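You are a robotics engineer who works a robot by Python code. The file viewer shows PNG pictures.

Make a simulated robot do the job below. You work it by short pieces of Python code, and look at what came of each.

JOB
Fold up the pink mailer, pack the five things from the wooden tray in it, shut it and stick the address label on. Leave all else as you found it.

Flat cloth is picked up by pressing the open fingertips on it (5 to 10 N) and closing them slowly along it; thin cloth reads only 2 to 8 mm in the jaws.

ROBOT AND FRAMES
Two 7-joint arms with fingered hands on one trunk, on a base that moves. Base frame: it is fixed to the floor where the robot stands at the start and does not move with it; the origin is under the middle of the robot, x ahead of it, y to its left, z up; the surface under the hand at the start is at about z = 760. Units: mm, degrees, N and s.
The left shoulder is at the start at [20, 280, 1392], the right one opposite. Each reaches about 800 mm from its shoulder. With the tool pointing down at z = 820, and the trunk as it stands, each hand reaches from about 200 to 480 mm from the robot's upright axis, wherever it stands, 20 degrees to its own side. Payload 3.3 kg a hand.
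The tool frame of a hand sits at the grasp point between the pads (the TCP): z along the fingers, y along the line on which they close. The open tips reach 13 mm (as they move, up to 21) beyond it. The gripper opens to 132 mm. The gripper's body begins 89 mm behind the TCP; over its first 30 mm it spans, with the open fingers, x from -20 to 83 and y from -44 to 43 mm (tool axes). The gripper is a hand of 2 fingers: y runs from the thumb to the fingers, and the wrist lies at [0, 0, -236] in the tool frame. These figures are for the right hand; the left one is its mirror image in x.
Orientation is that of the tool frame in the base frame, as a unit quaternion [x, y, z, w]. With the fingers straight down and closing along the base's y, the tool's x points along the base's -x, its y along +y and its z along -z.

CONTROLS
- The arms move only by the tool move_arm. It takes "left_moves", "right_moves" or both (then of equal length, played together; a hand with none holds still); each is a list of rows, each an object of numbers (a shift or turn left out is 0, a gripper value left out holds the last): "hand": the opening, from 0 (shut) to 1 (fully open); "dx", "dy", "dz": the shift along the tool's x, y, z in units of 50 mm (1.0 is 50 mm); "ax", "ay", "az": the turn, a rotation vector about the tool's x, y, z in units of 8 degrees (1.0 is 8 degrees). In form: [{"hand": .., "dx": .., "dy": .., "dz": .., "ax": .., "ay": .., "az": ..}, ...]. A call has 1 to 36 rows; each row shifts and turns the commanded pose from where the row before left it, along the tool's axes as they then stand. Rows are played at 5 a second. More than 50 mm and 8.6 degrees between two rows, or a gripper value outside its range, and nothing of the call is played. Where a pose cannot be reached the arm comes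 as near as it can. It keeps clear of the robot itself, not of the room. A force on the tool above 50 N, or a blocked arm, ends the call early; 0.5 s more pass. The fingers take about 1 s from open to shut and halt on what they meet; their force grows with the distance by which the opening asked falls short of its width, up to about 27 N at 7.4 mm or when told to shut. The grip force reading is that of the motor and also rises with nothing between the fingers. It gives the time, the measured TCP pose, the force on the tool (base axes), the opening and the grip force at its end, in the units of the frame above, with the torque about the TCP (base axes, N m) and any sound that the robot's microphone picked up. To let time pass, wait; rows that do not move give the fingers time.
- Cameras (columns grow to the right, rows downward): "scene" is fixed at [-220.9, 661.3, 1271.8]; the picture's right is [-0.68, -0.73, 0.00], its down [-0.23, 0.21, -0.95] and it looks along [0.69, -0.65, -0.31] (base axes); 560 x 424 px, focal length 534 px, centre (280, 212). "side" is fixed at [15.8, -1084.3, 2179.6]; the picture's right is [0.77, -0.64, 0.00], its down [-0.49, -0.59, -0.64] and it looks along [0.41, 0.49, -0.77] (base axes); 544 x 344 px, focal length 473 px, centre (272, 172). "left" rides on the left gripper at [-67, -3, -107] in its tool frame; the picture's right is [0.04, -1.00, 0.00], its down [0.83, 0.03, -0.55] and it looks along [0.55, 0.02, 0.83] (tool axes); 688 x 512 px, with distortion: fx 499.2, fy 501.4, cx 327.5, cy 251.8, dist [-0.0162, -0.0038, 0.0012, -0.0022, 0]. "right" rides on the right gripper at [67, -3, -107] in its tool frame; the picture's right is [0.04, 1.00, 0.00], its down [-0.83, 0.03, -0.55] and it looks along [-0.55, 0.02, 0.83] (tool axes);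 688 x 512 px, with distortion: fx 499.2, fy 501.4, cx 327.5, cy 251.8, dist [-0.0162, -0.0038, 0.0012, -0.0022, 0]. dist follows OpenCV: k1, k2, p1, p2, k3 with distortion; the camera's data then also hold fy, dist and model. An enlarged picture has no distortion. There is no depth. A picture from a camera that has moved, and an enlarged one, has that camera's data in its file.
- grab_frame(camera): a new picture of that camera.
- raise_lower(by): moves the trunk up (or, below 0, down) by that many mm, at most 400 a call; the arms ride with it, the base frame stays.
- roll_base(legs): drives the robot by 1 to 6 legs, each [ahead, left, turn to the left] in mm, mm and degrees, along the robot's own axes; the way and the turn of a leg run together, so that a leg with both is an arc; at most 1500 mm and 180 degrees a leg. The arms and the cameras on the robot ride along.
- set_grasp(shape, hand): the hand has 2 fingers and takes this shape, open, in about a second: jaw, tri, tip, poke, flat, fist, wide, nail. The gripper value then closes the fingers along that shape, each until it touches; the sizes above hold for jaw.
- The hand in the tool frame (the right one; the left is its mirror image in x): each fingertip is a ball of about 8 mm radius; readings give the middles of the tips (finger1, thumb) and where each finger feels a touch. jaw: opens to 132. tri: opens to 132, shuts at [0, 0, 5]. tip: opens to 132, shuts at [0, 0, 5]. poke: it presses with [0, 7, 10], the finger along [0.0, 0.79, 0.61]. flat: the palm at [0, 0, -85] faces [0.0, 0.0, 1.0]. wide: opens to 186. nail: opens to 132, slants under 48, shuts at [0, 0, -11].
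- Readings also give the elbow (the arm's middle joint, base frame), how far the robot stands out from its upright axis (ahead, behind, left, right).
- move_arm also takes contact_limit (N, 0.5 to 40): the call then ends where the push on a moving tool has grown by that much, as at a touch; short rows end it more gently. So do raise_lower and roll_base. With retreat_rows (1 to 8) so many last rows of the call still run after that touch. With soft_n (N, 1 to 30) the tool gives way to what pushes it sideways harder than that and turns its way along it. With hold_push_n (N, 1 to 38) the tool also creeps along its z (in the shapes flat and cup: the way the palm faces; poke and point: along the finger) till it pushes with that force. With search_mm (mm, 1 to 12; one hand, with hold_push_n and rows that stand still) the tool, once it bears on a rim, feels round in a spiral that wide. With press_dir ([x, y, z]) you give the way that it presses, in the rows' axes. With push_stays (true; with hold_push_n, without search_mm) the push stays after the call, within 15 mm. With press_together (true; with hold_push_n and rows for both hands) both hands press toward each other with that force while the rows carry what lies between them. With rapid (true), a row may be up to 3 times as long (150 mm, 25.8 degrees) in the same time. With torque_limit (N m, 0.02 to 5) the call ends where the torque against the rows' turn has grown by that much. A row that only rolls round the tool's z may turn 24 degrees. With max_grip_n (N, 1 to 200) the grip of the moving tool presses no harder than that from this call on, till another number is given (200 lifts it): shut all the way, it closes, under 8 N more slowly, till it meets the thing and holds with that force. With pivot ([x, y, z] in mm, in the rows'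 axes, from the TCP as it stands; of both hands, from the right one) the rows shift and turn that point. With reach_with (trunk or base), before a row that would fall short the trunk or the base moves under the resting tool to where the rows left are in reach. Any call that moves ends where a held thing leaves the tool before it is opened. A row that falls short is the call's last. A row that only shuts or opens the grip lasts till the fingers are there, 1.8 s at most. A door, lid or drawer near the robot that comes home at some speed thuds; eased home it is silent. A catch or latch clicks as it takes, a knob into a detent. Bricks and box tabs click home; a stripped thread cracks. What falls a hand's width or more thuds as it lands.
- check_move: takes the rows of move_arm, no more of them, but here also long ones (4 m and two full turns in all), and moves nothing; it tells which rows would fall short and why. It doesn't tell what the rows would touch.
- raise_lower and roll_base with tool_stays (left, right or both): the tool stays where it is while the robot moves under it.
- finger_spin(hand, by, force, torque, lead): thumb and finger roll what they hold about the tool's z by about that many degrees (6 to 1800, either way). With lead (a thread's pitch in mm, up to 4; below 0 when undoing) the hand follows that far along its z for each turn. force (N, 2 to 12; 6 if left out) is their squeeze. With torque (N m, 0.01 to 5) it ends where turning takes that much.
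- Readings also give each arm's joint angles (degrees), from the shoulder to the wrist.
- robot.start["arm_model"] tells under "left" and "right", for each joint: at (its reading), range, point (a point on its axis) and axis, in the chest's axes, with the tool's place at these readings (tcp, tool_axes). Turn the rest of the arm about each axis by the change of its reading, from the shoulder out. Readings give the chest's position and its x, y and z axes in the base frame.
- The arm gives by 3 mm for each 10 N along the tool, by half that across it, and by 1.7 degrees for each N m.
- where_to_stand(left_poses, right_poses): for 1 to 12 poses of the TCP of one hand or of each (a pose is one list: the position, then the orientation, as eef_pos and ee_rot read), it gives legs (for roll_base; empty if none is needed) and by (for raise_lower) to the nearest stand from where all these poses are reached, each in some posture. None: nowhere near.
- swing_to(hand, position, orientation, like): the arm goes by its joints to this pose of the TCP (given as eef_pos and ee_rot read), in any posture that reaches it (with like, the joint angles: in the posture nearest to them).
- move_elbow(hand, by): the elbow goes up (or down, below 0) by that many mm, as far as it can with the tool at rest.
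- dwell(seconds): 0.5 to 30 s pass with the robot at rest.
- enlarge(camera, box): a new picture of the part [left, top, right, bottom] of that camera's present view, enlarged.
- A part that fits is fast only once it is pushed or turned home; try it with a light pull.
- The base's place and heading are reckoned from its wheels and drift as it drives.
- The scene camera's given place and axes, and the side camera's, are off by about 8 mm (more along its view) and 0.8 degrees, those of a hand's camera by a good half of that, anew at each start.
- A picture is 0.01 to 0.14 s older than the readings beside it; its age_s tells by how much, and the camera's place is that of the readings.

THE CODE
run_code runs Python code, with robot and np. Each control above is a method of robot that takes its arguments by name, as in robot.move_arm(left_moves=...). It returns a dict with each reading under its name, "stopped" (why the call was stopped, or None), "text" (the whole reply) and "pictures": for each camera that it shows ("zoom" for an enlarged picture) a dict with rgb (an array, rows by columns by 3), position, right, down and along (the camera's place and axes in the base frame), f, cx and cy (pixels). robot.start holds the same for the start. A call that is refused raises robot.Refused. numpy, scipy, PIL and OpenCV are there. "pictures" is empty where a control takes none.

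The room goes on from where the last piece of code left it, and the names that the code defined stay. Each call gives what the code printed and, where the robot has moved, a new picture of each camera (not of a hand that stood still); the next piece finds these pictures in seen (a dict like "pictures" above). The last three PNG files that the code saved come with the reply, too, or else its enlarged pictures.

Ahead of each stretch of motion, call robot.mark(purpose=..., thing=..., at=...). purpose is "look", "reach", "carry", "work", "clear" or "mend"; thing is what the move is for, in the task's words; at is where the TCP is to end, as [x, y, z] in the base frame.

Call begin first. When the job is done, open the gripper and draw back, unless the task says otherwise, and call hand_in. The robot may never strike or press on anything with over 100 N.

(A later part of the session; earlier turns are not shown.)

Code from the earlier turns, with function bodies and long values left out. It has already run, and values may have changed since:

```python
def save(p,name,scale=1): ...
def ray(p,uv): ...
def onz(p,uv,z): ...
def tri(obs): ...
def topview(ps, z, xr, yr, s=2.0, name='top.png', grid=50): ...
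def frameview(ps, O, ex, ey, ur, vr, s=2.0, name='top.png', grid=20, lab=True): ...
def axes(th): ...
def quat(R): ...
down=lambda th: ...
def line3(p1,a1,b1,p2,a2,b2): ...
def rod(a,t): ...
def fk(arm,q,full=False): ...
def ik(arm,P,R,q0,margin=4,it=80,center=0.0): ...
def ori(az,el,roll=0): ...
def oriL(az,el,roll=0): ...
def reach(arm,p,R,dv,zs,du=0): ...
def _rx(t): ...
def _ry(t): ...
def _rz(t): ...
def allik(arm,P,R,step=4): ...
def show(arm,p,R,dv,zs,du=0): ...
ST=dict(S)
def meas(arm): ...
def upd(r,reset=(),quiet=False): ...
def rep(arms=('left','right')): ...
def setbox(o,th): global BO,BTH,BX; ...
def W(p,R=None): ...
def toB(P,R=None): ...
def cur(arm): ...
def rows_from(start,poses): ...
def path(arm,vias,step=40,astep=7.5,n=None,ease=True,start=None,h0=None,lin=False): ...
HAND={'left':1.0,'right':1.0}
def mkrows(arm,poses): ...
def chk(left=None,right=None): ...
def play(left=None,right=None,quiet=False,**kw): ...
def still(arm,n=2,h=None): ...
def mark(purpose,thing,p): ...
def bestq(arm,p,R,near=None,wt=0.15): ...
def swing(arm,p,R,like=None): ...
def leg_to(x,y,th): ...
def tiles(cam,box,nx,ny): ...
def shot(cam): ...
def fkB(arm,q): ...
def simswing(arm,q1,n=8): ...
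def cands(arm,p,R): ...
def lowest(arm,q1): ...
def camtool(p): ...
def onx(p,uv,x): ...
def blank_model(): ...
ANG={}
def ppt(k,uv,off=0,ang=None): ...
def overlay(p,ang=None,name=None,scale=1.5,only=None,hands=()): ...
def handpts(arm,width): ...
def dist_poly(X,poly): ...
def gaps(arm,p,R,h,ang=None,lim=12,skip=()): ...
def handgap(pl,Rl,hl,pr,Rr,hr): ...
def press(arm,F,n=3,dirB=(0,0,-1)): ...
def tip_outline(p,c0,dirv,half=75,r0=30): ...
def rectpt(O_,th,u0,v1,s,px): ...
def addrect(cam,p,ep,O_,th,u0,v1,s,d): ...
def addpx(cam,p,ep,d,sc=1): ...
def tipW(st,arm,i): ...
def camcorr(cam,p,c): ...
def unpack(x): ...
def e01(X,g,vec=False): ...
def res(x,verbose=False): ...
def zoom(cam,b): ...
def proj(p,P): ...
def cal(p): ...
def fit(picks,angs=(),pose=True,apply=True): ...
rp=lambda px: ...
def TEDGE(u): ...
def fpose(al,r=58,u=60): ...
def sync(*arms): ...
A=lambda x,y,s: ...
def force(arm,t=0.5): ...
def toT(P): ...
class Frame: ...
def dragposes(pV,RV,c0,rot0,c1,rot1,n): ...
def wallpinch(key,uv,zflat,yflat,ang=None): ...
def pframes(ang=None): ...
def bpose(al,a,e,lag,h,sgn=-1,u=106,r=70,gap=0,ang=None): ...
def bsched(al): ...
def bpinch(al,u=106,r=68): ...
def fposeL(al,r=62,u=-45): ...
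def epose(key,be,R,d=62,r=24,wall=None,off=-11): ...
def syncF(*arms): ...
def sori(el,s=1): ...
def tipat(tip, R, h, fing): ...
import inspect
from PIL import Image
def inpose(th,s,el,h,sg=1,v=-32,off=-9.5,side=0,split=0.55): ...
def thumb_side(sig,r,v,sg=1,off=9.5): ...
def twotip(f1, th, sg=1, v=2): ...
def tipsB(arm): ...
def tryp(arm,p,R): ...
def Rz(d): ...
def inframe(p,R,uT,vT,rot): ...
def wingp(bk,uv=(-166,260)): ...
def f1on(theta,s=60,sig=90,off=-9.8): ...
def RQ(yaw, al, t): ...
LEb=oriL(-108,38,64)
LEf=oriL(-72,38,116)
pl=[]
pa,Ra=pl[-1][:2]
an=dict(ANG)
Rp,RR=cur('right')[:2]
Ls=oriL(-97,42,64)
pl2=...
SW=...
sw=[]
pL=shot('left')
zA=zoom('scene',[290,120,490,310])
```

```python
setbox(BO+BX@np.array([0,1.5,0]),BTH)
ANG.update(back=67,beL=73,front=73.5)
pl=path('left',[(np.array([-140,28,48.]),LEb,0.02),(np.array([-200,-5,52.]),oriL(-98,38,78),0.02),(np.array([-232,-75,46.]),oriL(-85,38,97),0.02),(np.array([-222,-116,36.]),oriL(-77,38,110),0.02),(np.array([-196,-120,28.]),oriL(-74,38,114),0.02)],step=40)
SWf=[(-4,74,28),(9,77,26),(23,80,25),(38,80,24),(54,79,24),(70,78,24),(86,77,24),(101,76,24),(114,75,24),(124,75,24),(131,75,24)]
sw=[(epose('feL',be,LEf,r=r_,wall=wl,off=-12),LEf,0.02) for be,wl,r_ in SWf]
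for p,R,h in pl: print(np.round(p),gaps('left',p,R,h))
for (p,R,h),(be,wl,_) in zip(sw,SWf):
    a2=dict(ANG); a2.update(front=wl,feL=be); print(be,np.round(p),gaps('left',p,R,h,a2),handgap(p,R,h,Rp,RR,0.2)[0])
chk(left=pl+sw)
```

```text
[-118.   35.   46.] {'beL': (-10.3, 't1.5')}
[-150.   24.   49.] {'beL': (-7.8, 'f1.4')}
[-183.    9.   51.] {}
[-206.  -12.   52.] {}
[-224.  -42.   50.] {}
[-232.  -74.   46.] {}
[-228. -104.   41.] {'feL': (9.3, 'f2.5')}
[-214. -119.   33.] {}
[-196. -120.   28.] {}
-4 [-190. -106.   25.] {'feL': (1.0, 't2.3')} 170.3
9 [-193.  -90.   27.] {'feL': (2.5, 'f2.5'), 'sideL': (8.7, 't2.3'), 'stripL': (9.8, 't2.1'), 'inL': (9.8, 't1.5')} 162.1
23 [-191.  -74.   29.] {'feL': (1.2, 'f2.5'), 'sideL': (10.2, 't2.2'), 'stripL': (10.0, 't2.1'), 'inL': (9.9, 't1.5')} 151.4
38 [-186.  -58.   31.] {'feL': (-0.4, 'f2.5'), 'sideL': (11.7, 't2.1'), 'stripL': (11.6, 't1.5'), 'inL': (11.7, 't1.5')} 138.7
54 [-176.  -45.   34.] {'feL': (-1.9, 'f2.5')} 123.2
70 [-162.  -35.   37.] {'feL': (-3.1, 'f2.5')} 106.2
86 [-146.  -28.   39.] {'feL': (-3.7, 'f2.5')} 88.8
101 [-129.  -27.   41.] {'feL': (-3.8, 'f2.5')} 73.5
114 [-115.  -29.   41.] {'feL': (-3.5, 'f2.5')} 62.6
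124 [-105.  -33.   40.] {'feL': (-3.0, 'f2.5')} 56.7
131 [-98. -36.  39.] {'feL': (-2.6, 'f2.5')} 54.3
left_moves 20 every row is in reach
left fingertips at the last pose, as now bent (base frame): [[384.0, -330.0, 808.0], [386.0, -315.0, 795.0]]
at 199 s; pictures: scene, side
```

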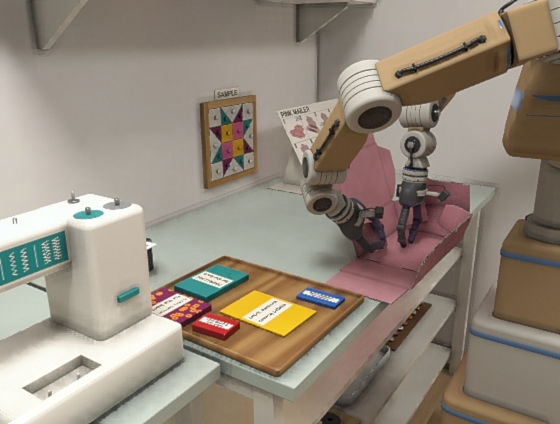

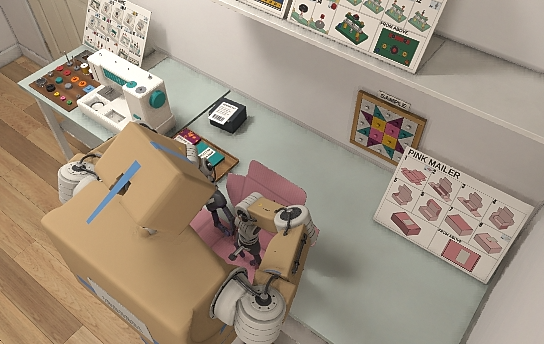

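```python
mark('reach','front left ear of the pink mailer',pl[-1][0])
r=play(left=pl)
rep(('left',))
d=cur('left')[0]-toB(meas('left')[0]); print(d)
if np.linalg.norm(d)<6:
    sync('left')
    mark('work','fold the front left ear of the pink mailer',sw[-1][0])
    r=play(left=sw)
rep()
ANG.update(front=75,feL=131)
pL=shot('left'); zA=zoom('scene',[290,120,490,310]); overlay(zA,name='o1.png',scale=2); overlay(pL,name='o2.png')
```

```text
left joints allow a turn about the tool's z of: [180.0, -170.0]
left t 201.1 box [-194.1 -121.2   29.9] cmd-meas [-1.9  1.2 -1.9] ang 0.5 F [-0.7 -0.7 -0.1] w 2.5 g 0.0 q [  47   67 -124  106   11   14    6]
[-1.92745416  1.16868436 -1.9       ]
left joints allow a turn about the tool's z of: [200.0, -160.0]
left t 203.8 box [-100.9  -34.6   38.3] cmd-meas [ 3.1 -1.3  1.1] ang 0.3 F [ 0.1  0.2 -0.4] w 4.7 g 0.0 q [  51   51 -114  106    3   -1   16]
right t 203.8 box [ 4.1 14.9 17.1] cmd-meas [ 2.2  0.3 -2.2] ang 0.3 F [-1.7  0.2 20.4] w 26.7 g 0.1 q [  75  -14 -119   68  -56   -6   88]
at 204 s; pictures: scene, left, side, o1.png, o2.png
```

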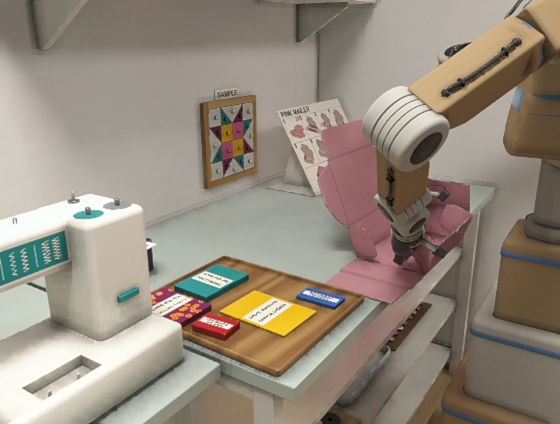

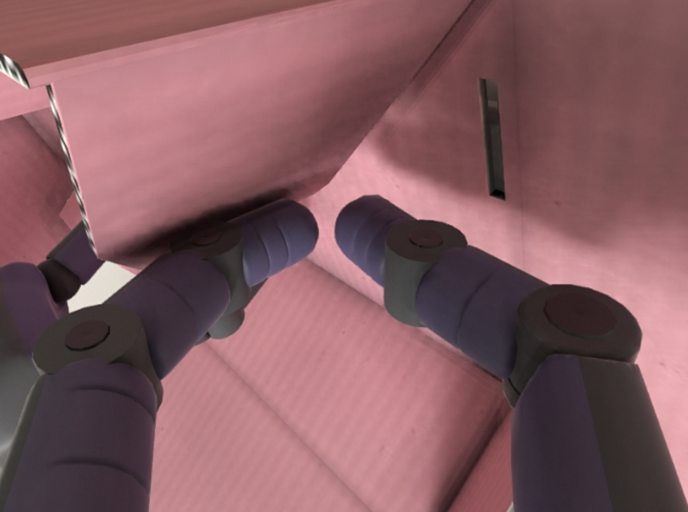

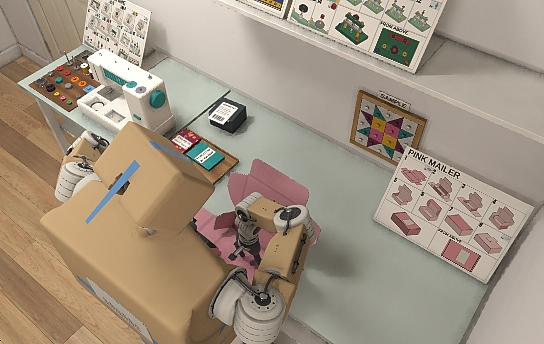

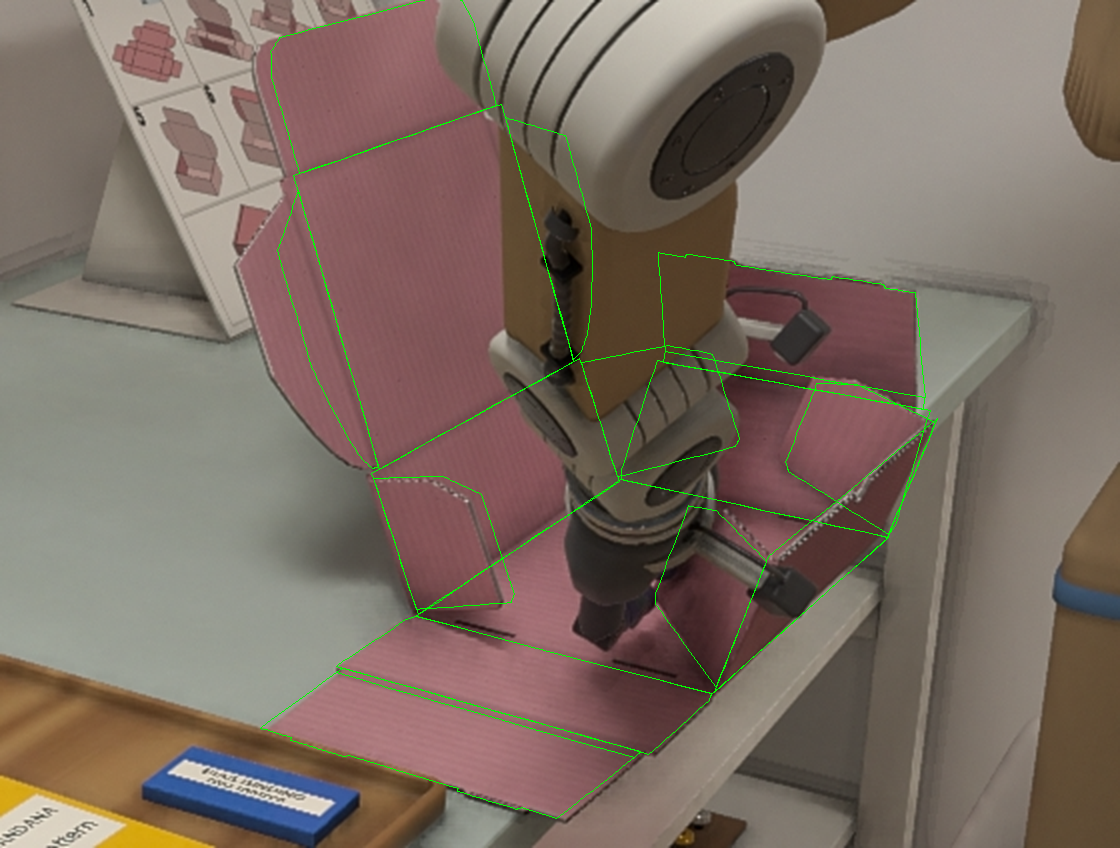

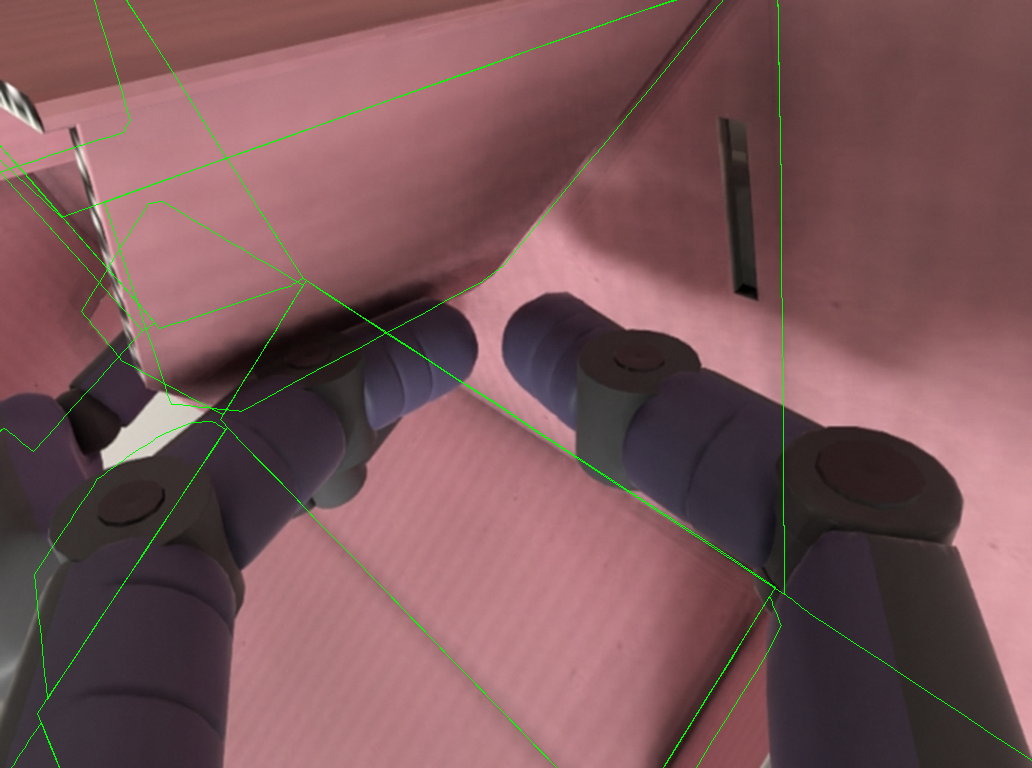

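```python
ANG.update(front=72,feL=70,beL=65,back=65.5,wingL=3)
RWg=oriL(-101,24)
sync('left')
pl=path('left',[(np.array([-150,-30,42.]),oriL(-73,38,112),0.02),(np.array([-200,-12,56.]),oriL(-82,35,75),0.03),(np.array([-205,18,52.]),oriL(-95,28,25),0.1),(np.array([-192,22,42.]),RWg,0.2)],step=40,astep=8.2)
for p,R,h in pl: print(np.round(p),gaps('left',p,R,h))
chk(left=pl)
```

```text
[-128.  -33.   40.] {'feL': (-8.1, 't2.1')}
[-156.  -29.   43.] {'feL': (-10.1, 'f1.5')}
[-174.  -25.   47.] {'feL': (2.8, 'f2.5')}
[-188.  -20.   52.] {}
[-197.  -16.   55.] {}
[-200.  -11.   56.] {}
[-202.   -5.   56.] {}
[-203.    1.   55.] {}
[-204.    7.   55.] {}
[-205.   13.   54.] {}
[-205.   17.   53.] {}
[-204.   19.   51.] {}
[-201.   21.   48.] {}
[-195.   22.   44.] {}
[-192.   22.   42.] {}
left_moves 15 every row is in reach
left fingertips at the last pose, as now bent (base frame): [[433.0, -222.0, 803.0], [413.0, -221.0, 804.0]]
at 204 s; pictures: scene, side
```

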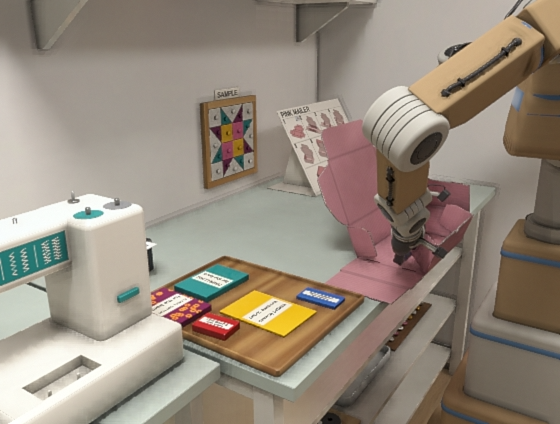

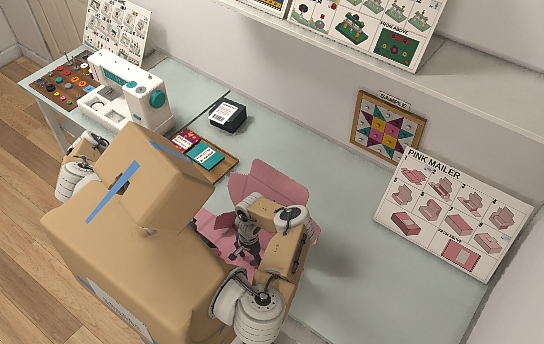

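```python
pl=path('left',[(np.array([-150,-30,42.]),oriL(-73,38,112),0.02),(np.array([-198,-12,56.]),oriL(-82,35,75),0.03),(np.array([-202,16,50.]),oriL(-95,28,25),0.3),(np.array([-190,22,40.]),RWg,0.6)],step=40,astep=8.2)
mark('reach','front and back walls of the pink mailer',pl[-1][0])
r=play(left=pl)
r=robot.set_grasp(shape='wide',hand='left'); upd(r); HAND['left']=1.0
rep(); print(ST['left_fingertips'], tipsB('left'))
pL=shot('left'); zA=zoom('scene',[290,120,490,310]); overlay(zA,name='o1.png',scale=2); overlay(pL,name='o2.png'); zD=zoom('side',[150,130,310,290]); overlay(zD,name='o3.png',scale=2)
```

```text
left joints allow a turn about the tool's z of: [340.0, -90.0]
left t 208.2 box [-189.    22.2   39.2] cmd-meas [-1.  -0.2  0.8] ang 0.4 F [-1.  -0.1 -0.5] w 186.0 g 0.1 q [  56   31 -110   39  -34   72  100]
right t 208.2 box [ 4.  14.9 17.1] cmd-meas [ 2.3  0.3 -2.2] ang 0.3 F [-0.7  0.5 21.6] w 26.6 g 0.0 q [  75  -14 -119   69  -56   -6   88]
[[0.5, 102.5, -12.0], [0.4, -100.4, -13.2]] [array([-181. ,  125. ,   43.5]), array([-219.5,  -74.2,   44.4])]
at 208 s; pictures: scene, left, side, o1.png, o2.png, o3.png
```

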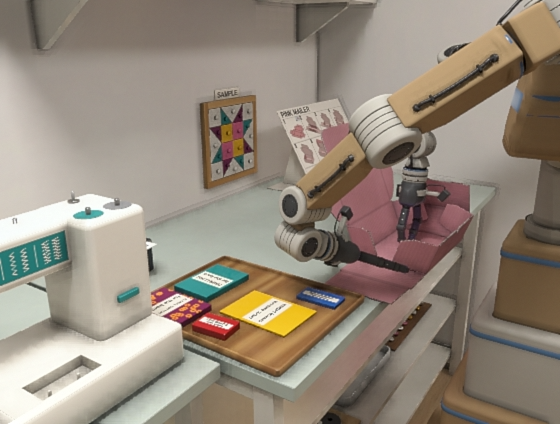

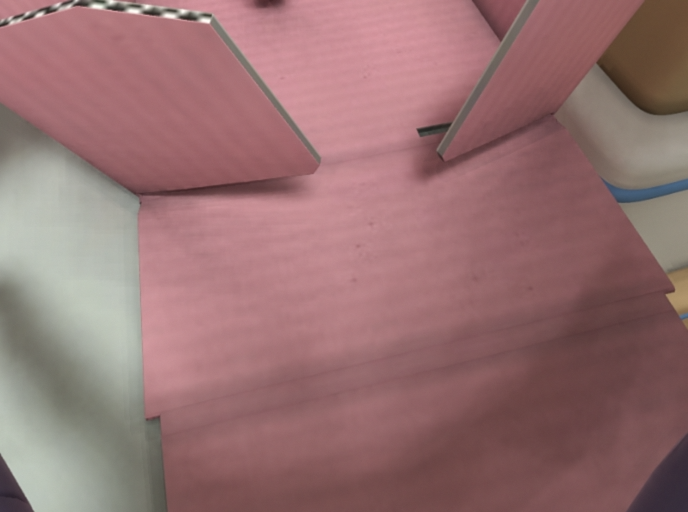

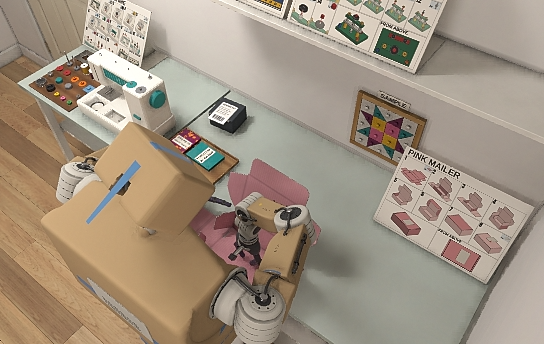

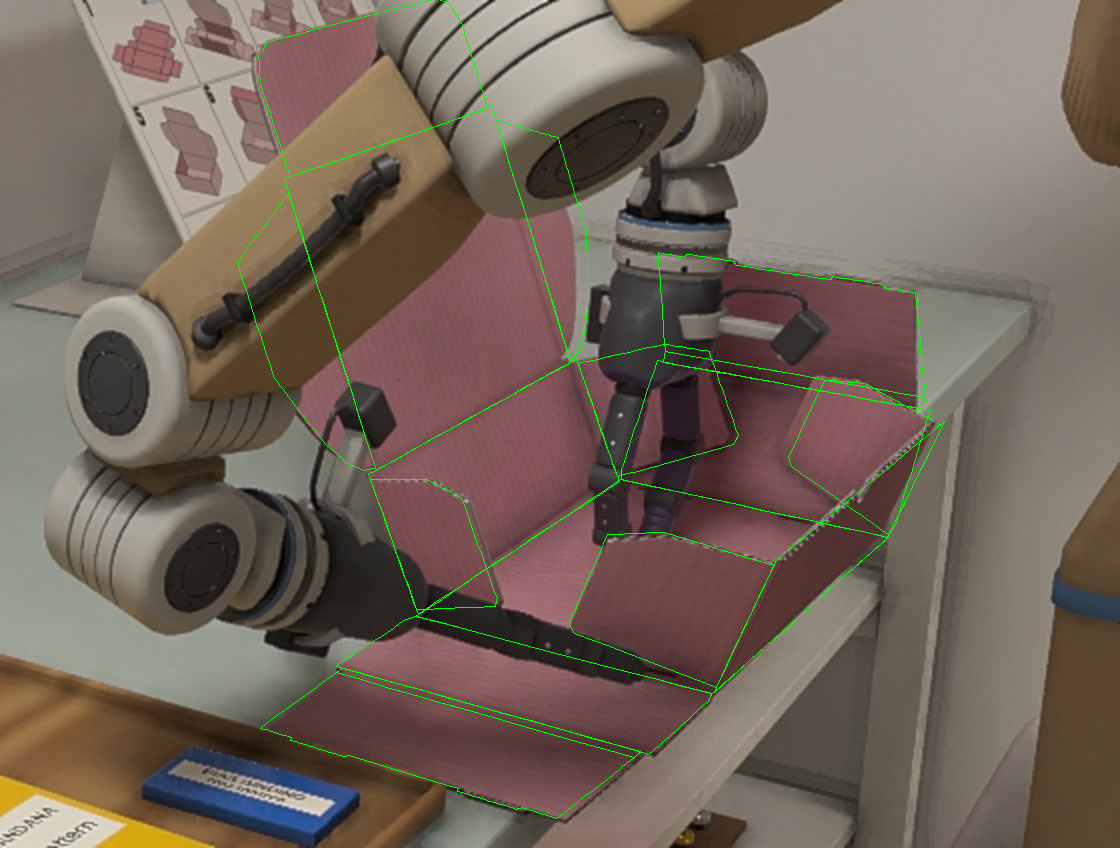

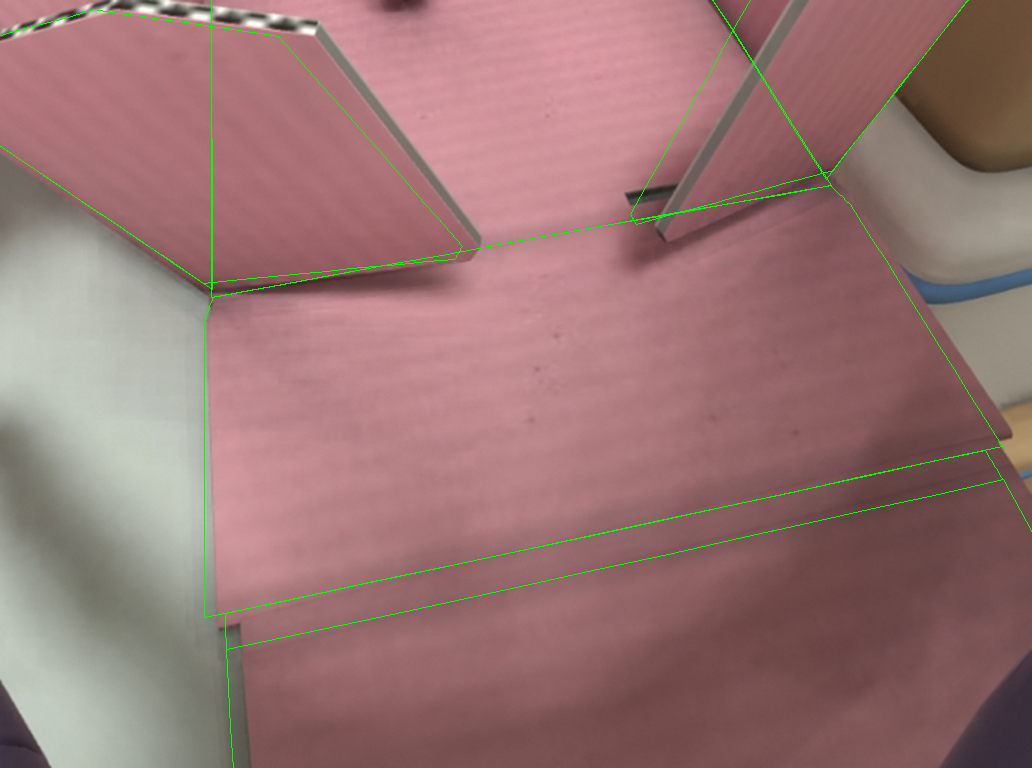

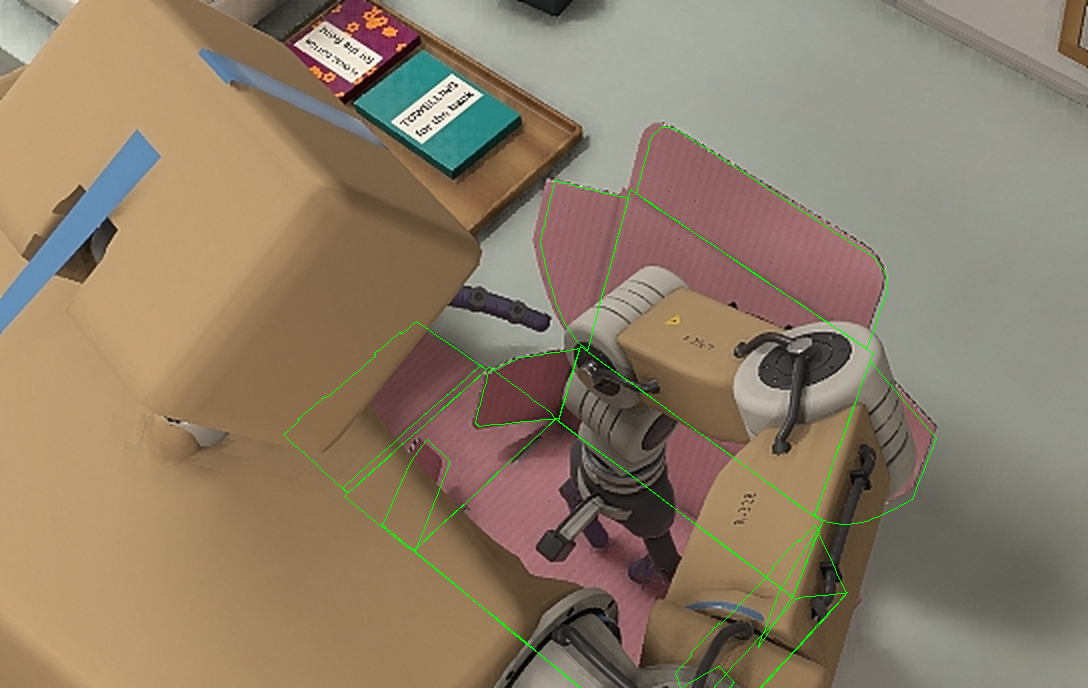

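```python
zF=zoom('side',[205,190,245,215]); Image.fromarray(zF['rgb']).resize((1088,688),Image.BICUBIC).save('z1.png')
zG=zoom('scene',[350,235,420,285]); Image.fromarray(np.clip(zG['rgb']*1.6,0,255).astype('uint8')).resize((1120,848),Image.BICUBIC).save('z2.png')
P,Rm=meas('left')[:2]
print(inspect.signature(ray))
def ontool(pic,px,x=0):
    o=ray(pic,px)
    if isinstance(o,tuple): o,d=o
    else: d=o; o=np.array(cal(pic)['position'])
    n=Rm[:,0]; t=(np.dot(P+x*n-o,n))/np.dot(d,n); return np.round(Rm.T@(o+t*d-P),1)
for px,x in [((479,297),-10),((518,311),-9),((543,322),0)]: print(ontool(zD,A(*px,2),x))
picks=[(pL,(139,205),'base',(-127,81)),(pL,(146,418),'sideL',(-207.3,83)),(pL,(674,291),'sideL',(-207.3,-83)),(pL,(553,116),'base',(-127,-81)),(pL,(210,20),'beL',(-202,141),-1.8),(pL,(444,159),'feL',(-200,-86),-1.8),(zA,A(776,564,2),'front',(-125.7,-159),-1),(zA,A(570,627,2),'feL',(-201,-87),-1.8),(zA,A(371,472,2),'back',(-125.7,159)),(zA,A(261,727,2),'inL',(-289.1,76)),(zA,A(934,422,2),'front',(125.7,-159.8))]
fit(picks,angs=('back','front','beL','feL'),pose=True,apply=True)
```

```text
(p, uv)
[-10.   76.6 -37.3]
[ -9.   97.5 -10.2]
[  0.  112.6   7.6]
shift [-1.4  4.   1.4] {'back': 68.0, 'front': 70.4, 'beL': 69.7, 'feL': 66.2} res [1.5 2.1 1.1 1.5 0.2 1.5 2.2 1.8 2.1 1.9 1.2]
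at 208 s; pictures: z1.png, z2.png
```

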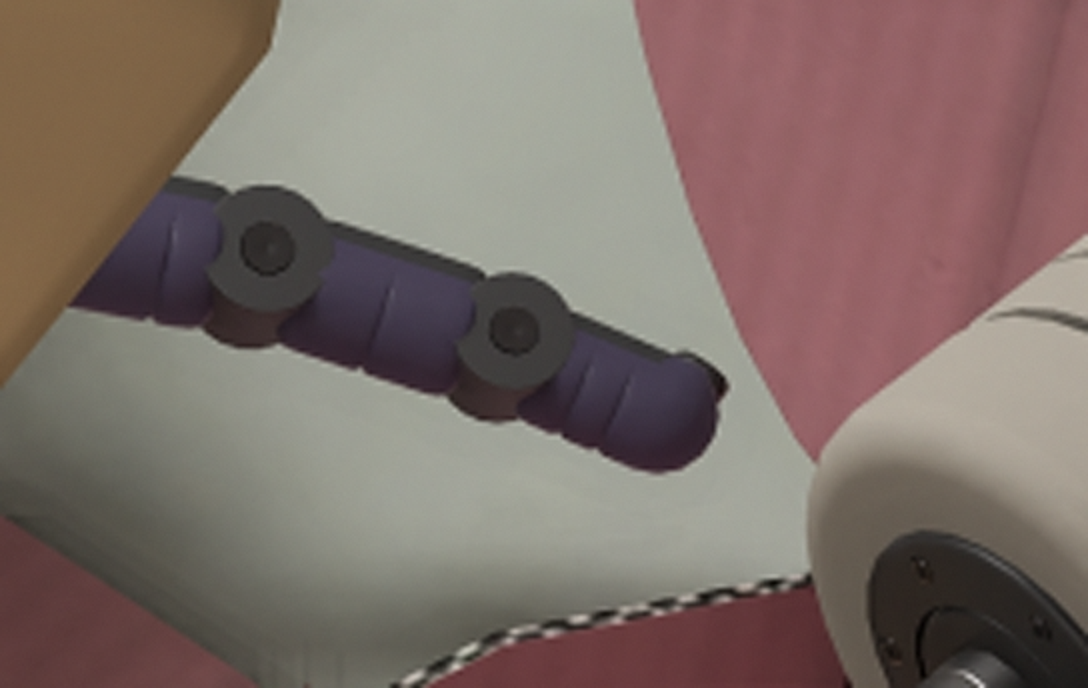

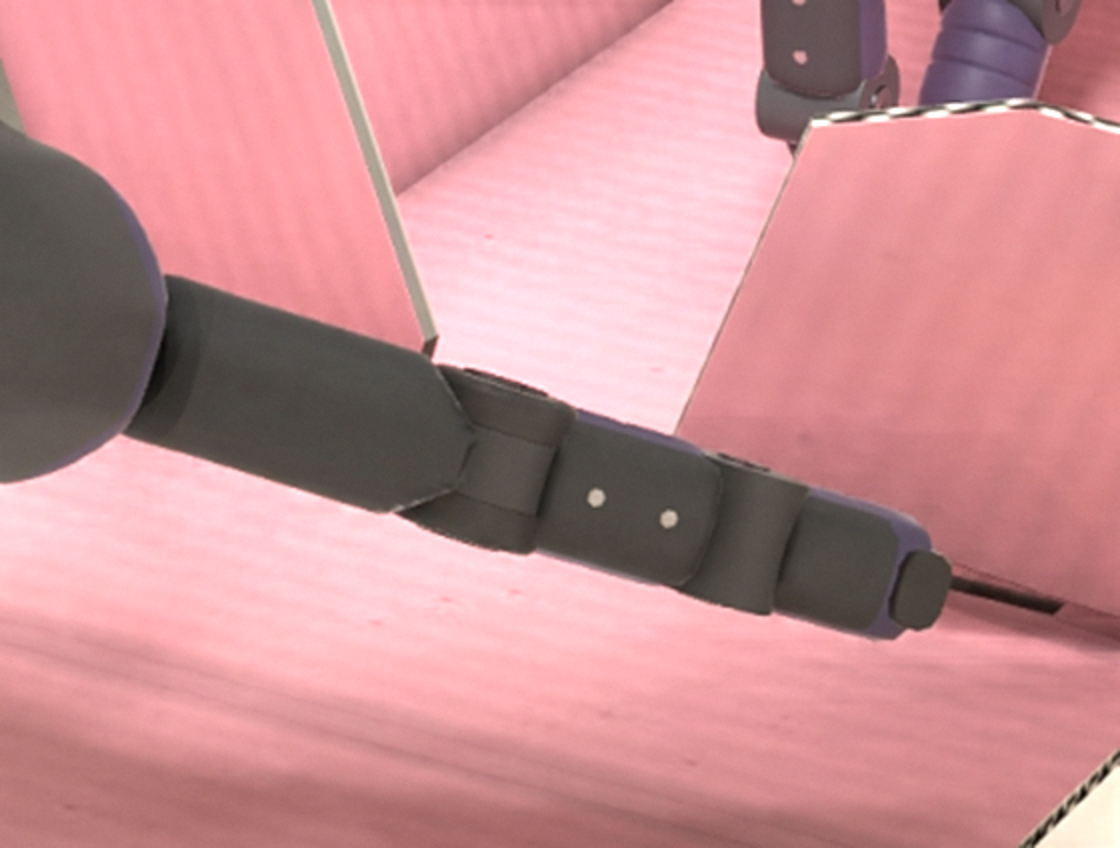

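```python
sync('left')
RV=oriL(-90,24)
def vpose(delta,w,v=-0.6,R=RV): return np.array([-127.5+delta,v,w])+12.6*R[:,2]
pl=path('left',[(vpose(-38,27,6,oriL(-94,24)),oriL(-94,24),1.0),(vpose(-14,19),RV,1.0)],step=22,h0=1.0)
for p,R,h in pl: print(np.round(p),h)
chk(left=pl)
mark('reach','front and back walls of the pink mailer',pl[-1][0])
r=play(left=pl)
rep(); print(ST['left_fingertips'], tipsB('left'))
pL=shot('left'); zA=zoom('scene',[310,190,470,310]); overlay(zA,name='o1.png',scale=2); overlay(pL,name='o2.png'); zD=zoom('side',[190,180,270,240]); overlay(zD,name='o3.png',scale=2)
```

```text
[-180.   18.   34.] 1.0
[-166.   10.   27.] 1.0
[-152.    5.   21.] 1.0
[-137.    1.   16.] 1.0
[-130.   -1.   14.] 1.0
left_moves 5 every row is in reach
left fingertips at the last pose, as now bent (base frame): [[510.0, -248.0, 783.0], [311.0, -289.0, 783.0]]
left joints allow a turn about the tool's z of: [330.0, -110.0]
left t 209.7 box [-132.4   -1.8   14.9] cmd-meas [ 2.4  1.2 -1. ] ang 0.4 F [ 1.   0.4 -0.2] w 185.6 g 0.0 q [ 39  39 -84  62 -32  45 104]
right t 209.7 box [ 5.7 10.8 17.1] cmd-meas [ 2.3  0.2 -2.2] ang 0.3 F [-0.2  0.2 20.6] w 26.7 g 0.0 q [  75  -14 -119   69  -56   -6   88]
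[[-0.1, 102.7, -13.3], [-0.1, -100.7, -15.0]] [array([-143.9,  100.9,   20.2]), array([-146.6, -102.5,   21.3])]
at 210 s; pictures: scene, left, side, o1.png, o2.png, o3.png
```

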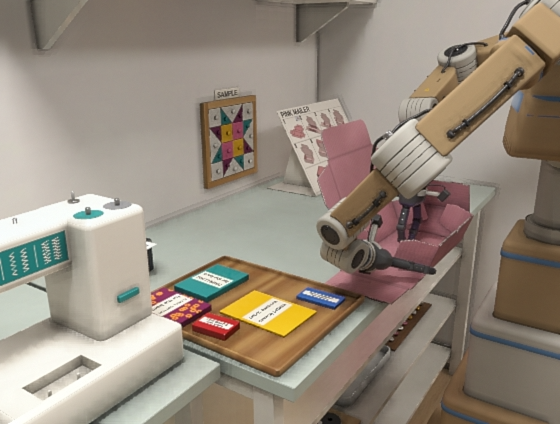

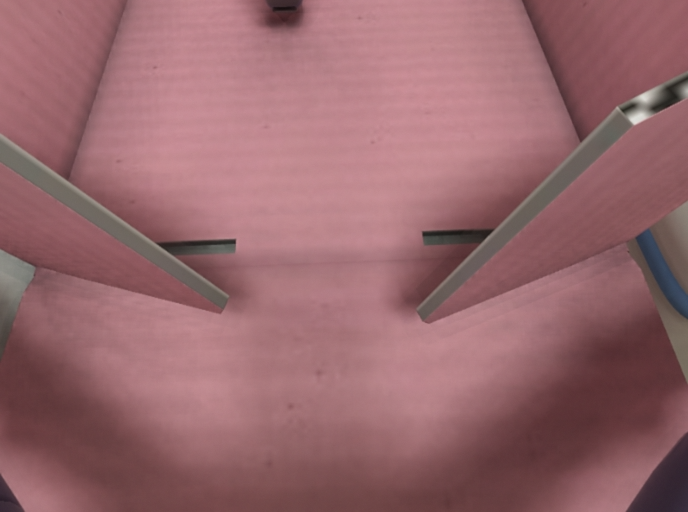

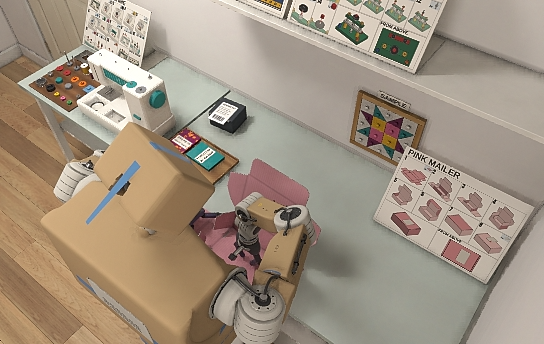

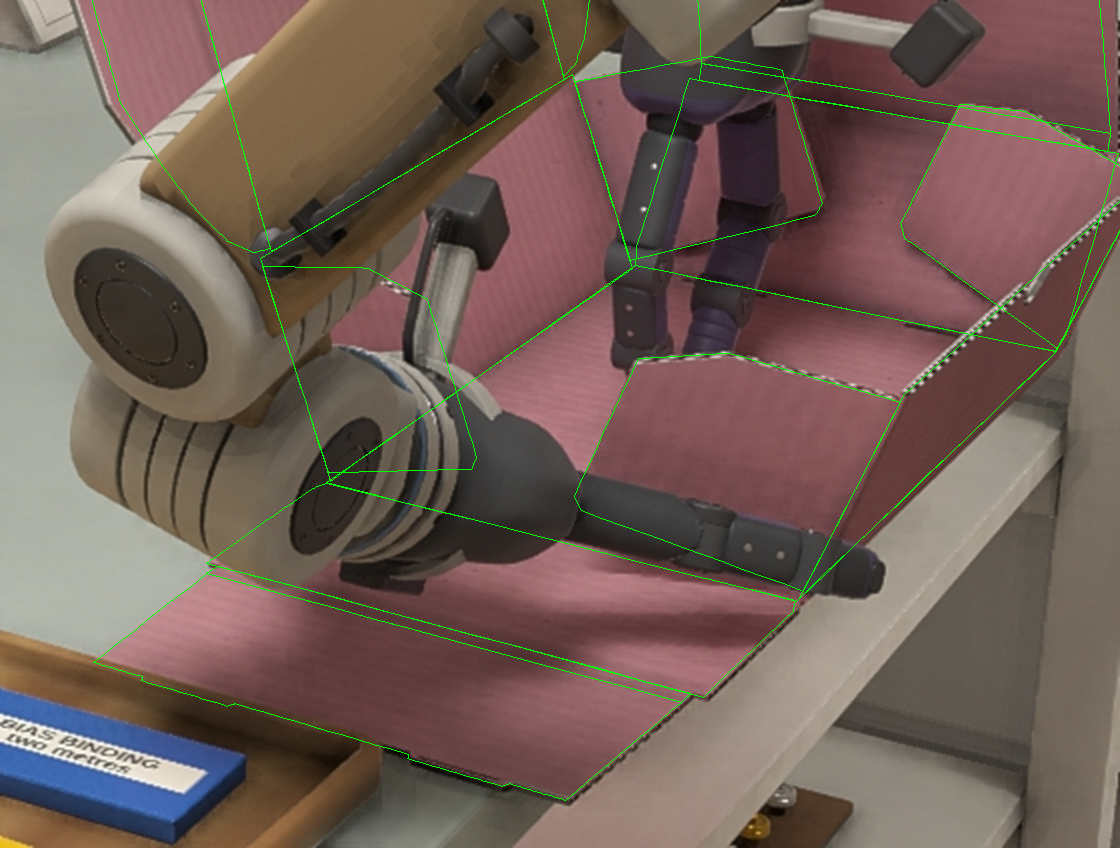

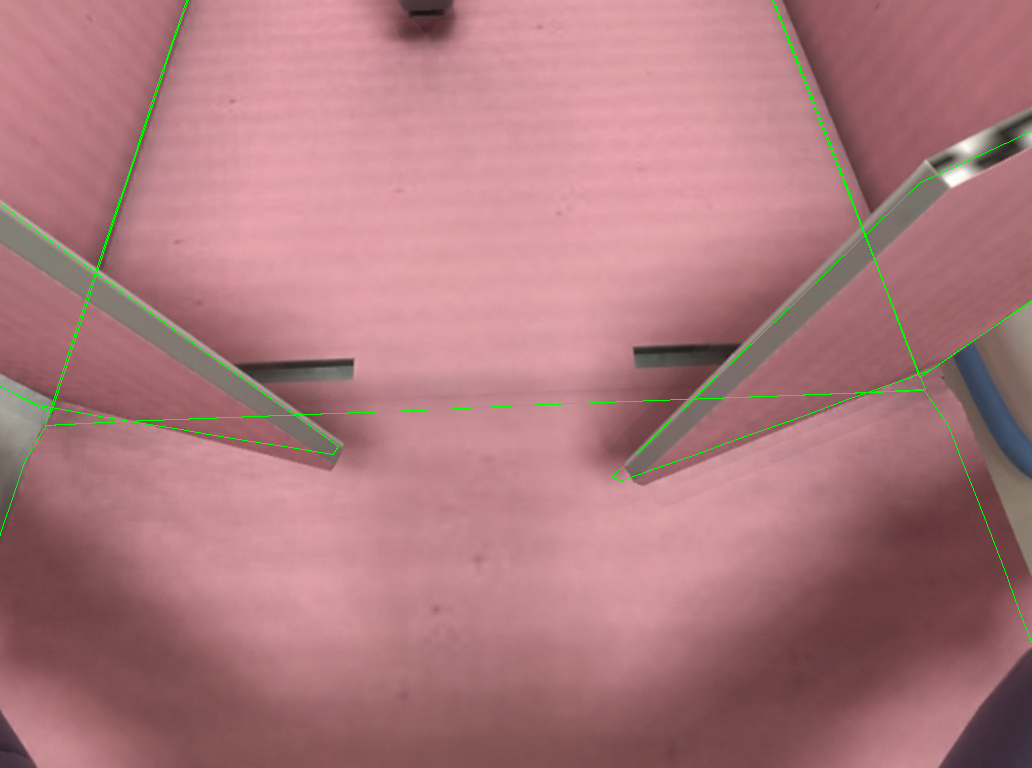

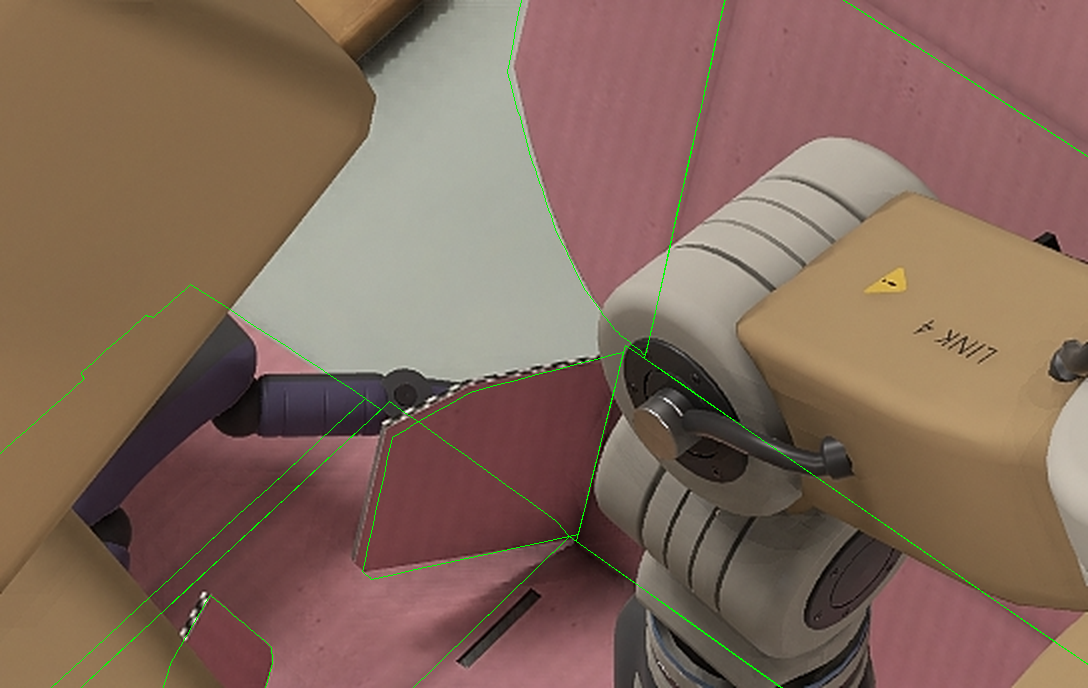

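```python
sync('left')
p0,R0=cur('left')[:2]; R1=Rz(0.7)@R0
pl=[(p0+np.array(d,float),R1,1.0) for d in [(10,0,-2),(17,0,-3),(19.5,0,-1),(20.5,0,7),(21.5,0,15),(22.5,0,22),(23,0,26)]]
mark('work','hold the front and back walls of the pink mailer upright',pl[-1][0])
r=play(left=pl)
rep(); print(ST['left_fingertips'], tipsB('left'),ST['left_touch'])
an=dict(ANG); an.update(front=84,back=84)
pL=shot('left'); zA=zoom('scene',[310,170,480,310]); overlay(zA,an,name='o1.png',scale=2); overlay(pL,an,name='o2.png')
```

```text
left joints allow a turn about the tool's z of: [320.0, -100.0]
left t 211.5 box [-107.3   -0.9   40.9] cmd-meas [-2. -1.  0.] ang 0.5 F [-3.4  0.2 -3.1] w 183.9 g 0.1 q [ 39  43 -83  74 -29  37 110]
right t 211.5 box [ 5.5 10.9 17.1] cmd-meas [ 2.5  0.2 -2.2] ang 0.2 F [-0.4 -0.1 20.3] w 26.9 g 0.1 q [  75  -14 -119   69  -56   -6   88]
[[-0.7, 100.4, -11.9], [-0.1, -100.7, -15.0]] [array([-119.3,   99.4,   45.9]), array([-119.5, -101.7,   47.6])] [[-1.8, 89.3, -17.1], [-2.4, -93.2, -19.2]]
at 212 s; pictures: scene, left, side, o1.png, o2.png
```

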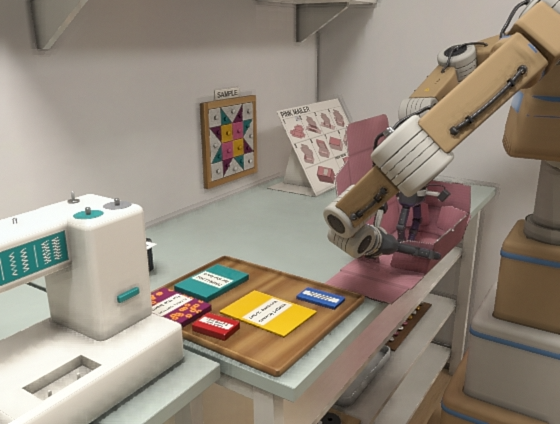

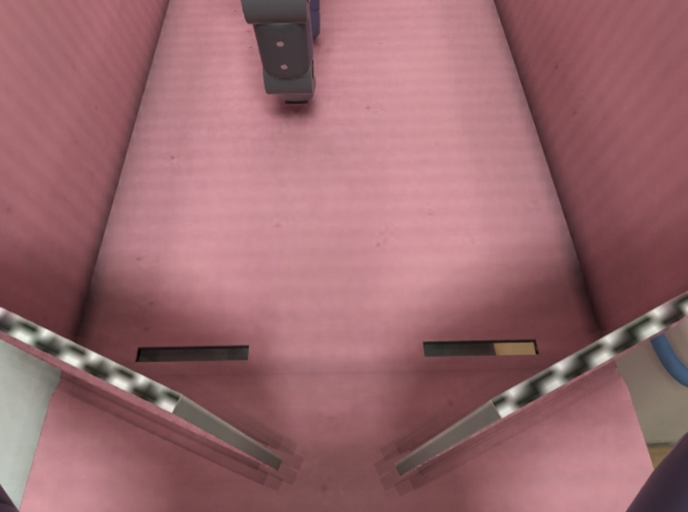

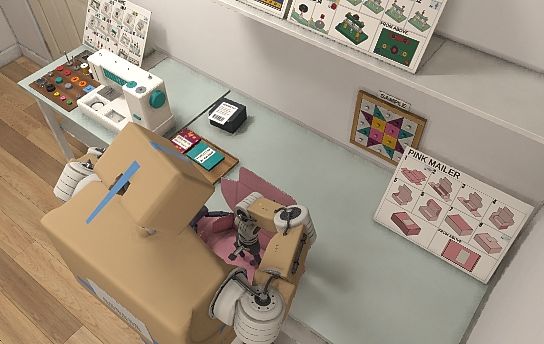

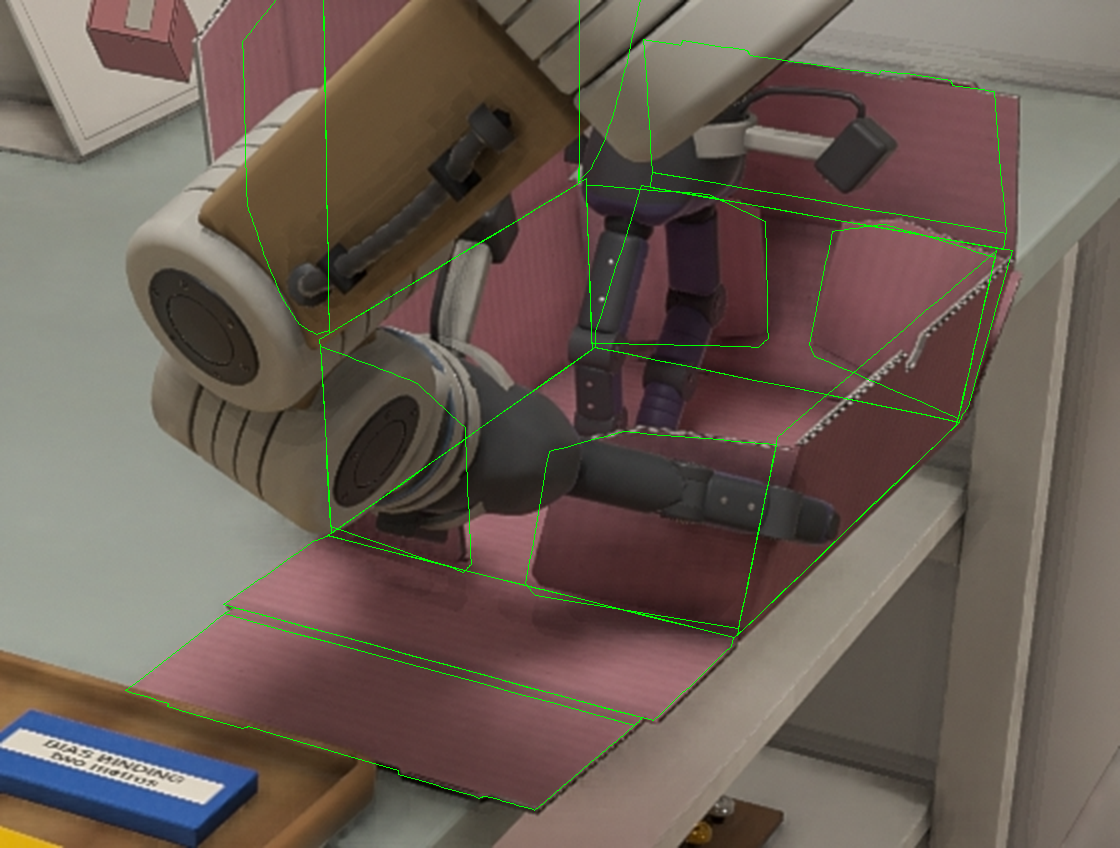

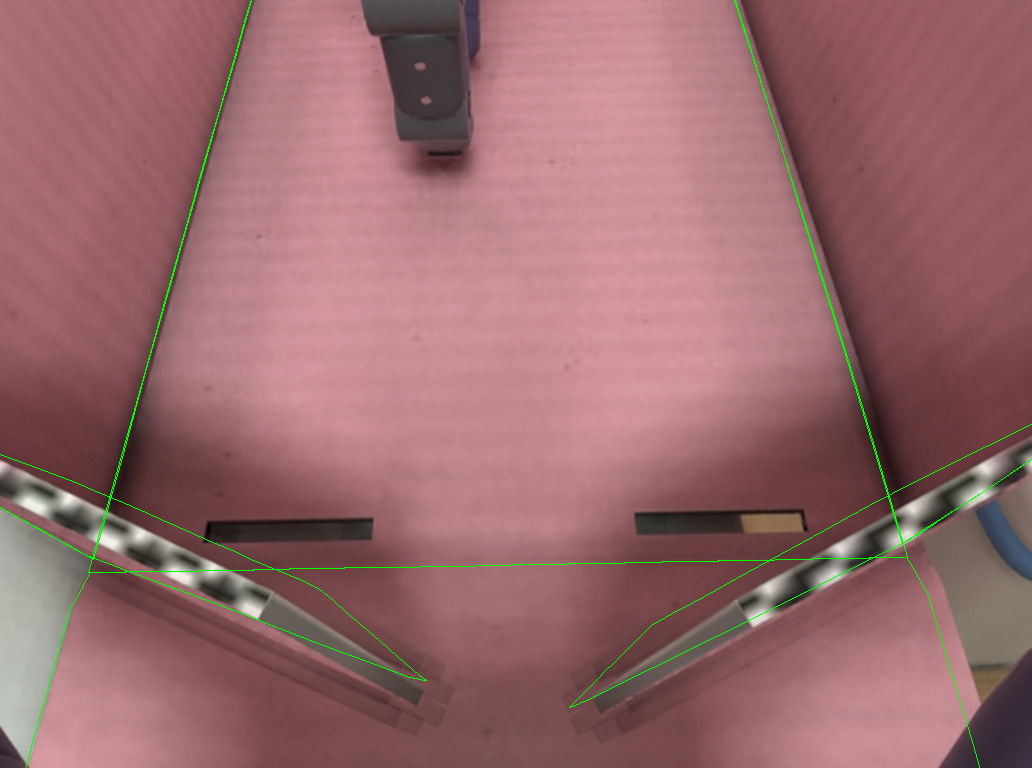

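```python
r=play(left=still('left',2,0.935),max_grip_n=8)
rep(); print(ST['left_fingertips'], tipsB('left'),ST['left_touch'])
an=dict(ANG); an.update(front=87,back=87,beL=68,feL=66)
pL=shot('left'); zA=zoom('scene',[310,170,480,310]); overlay(zA,an,name='o1.png',scale=2); overlay(pL,an,name='o2.png')
```

```text
left joints allow a turn about the tool's z of: [320.0, -100.0]
left t 212.6 box [-110.4   -0.5   41.7] cmd-meas [ 1.1 -1.3 -0.8] ang 0.6 F [-5.2 -0.3  0.4] w 175.7 g 8.0 q [ 39  43 -83  75 -29  37 110]
right t 212.6 box [ 4.7 11.7 16. ] cmd-meas [ 3.3 -0.6 -1.1] ang 0.2 F [-0.8 -0.5 20.9] w 28.8 g 0.0 q [  75  -13 -119   69  -56   -6   88]
[[0.4, 93.2, -7.3], [0.1, -95.0, -9.7]] [array([-118.7,   92.5,   44.4]), array([-117.8,  -95.7,   45.5])] [[-0.8, 84.1, -14.8], [-1.2, -86.9, -16.8]]
at 213 s; pictures: scene, left, side, o1.png, o2.png
```

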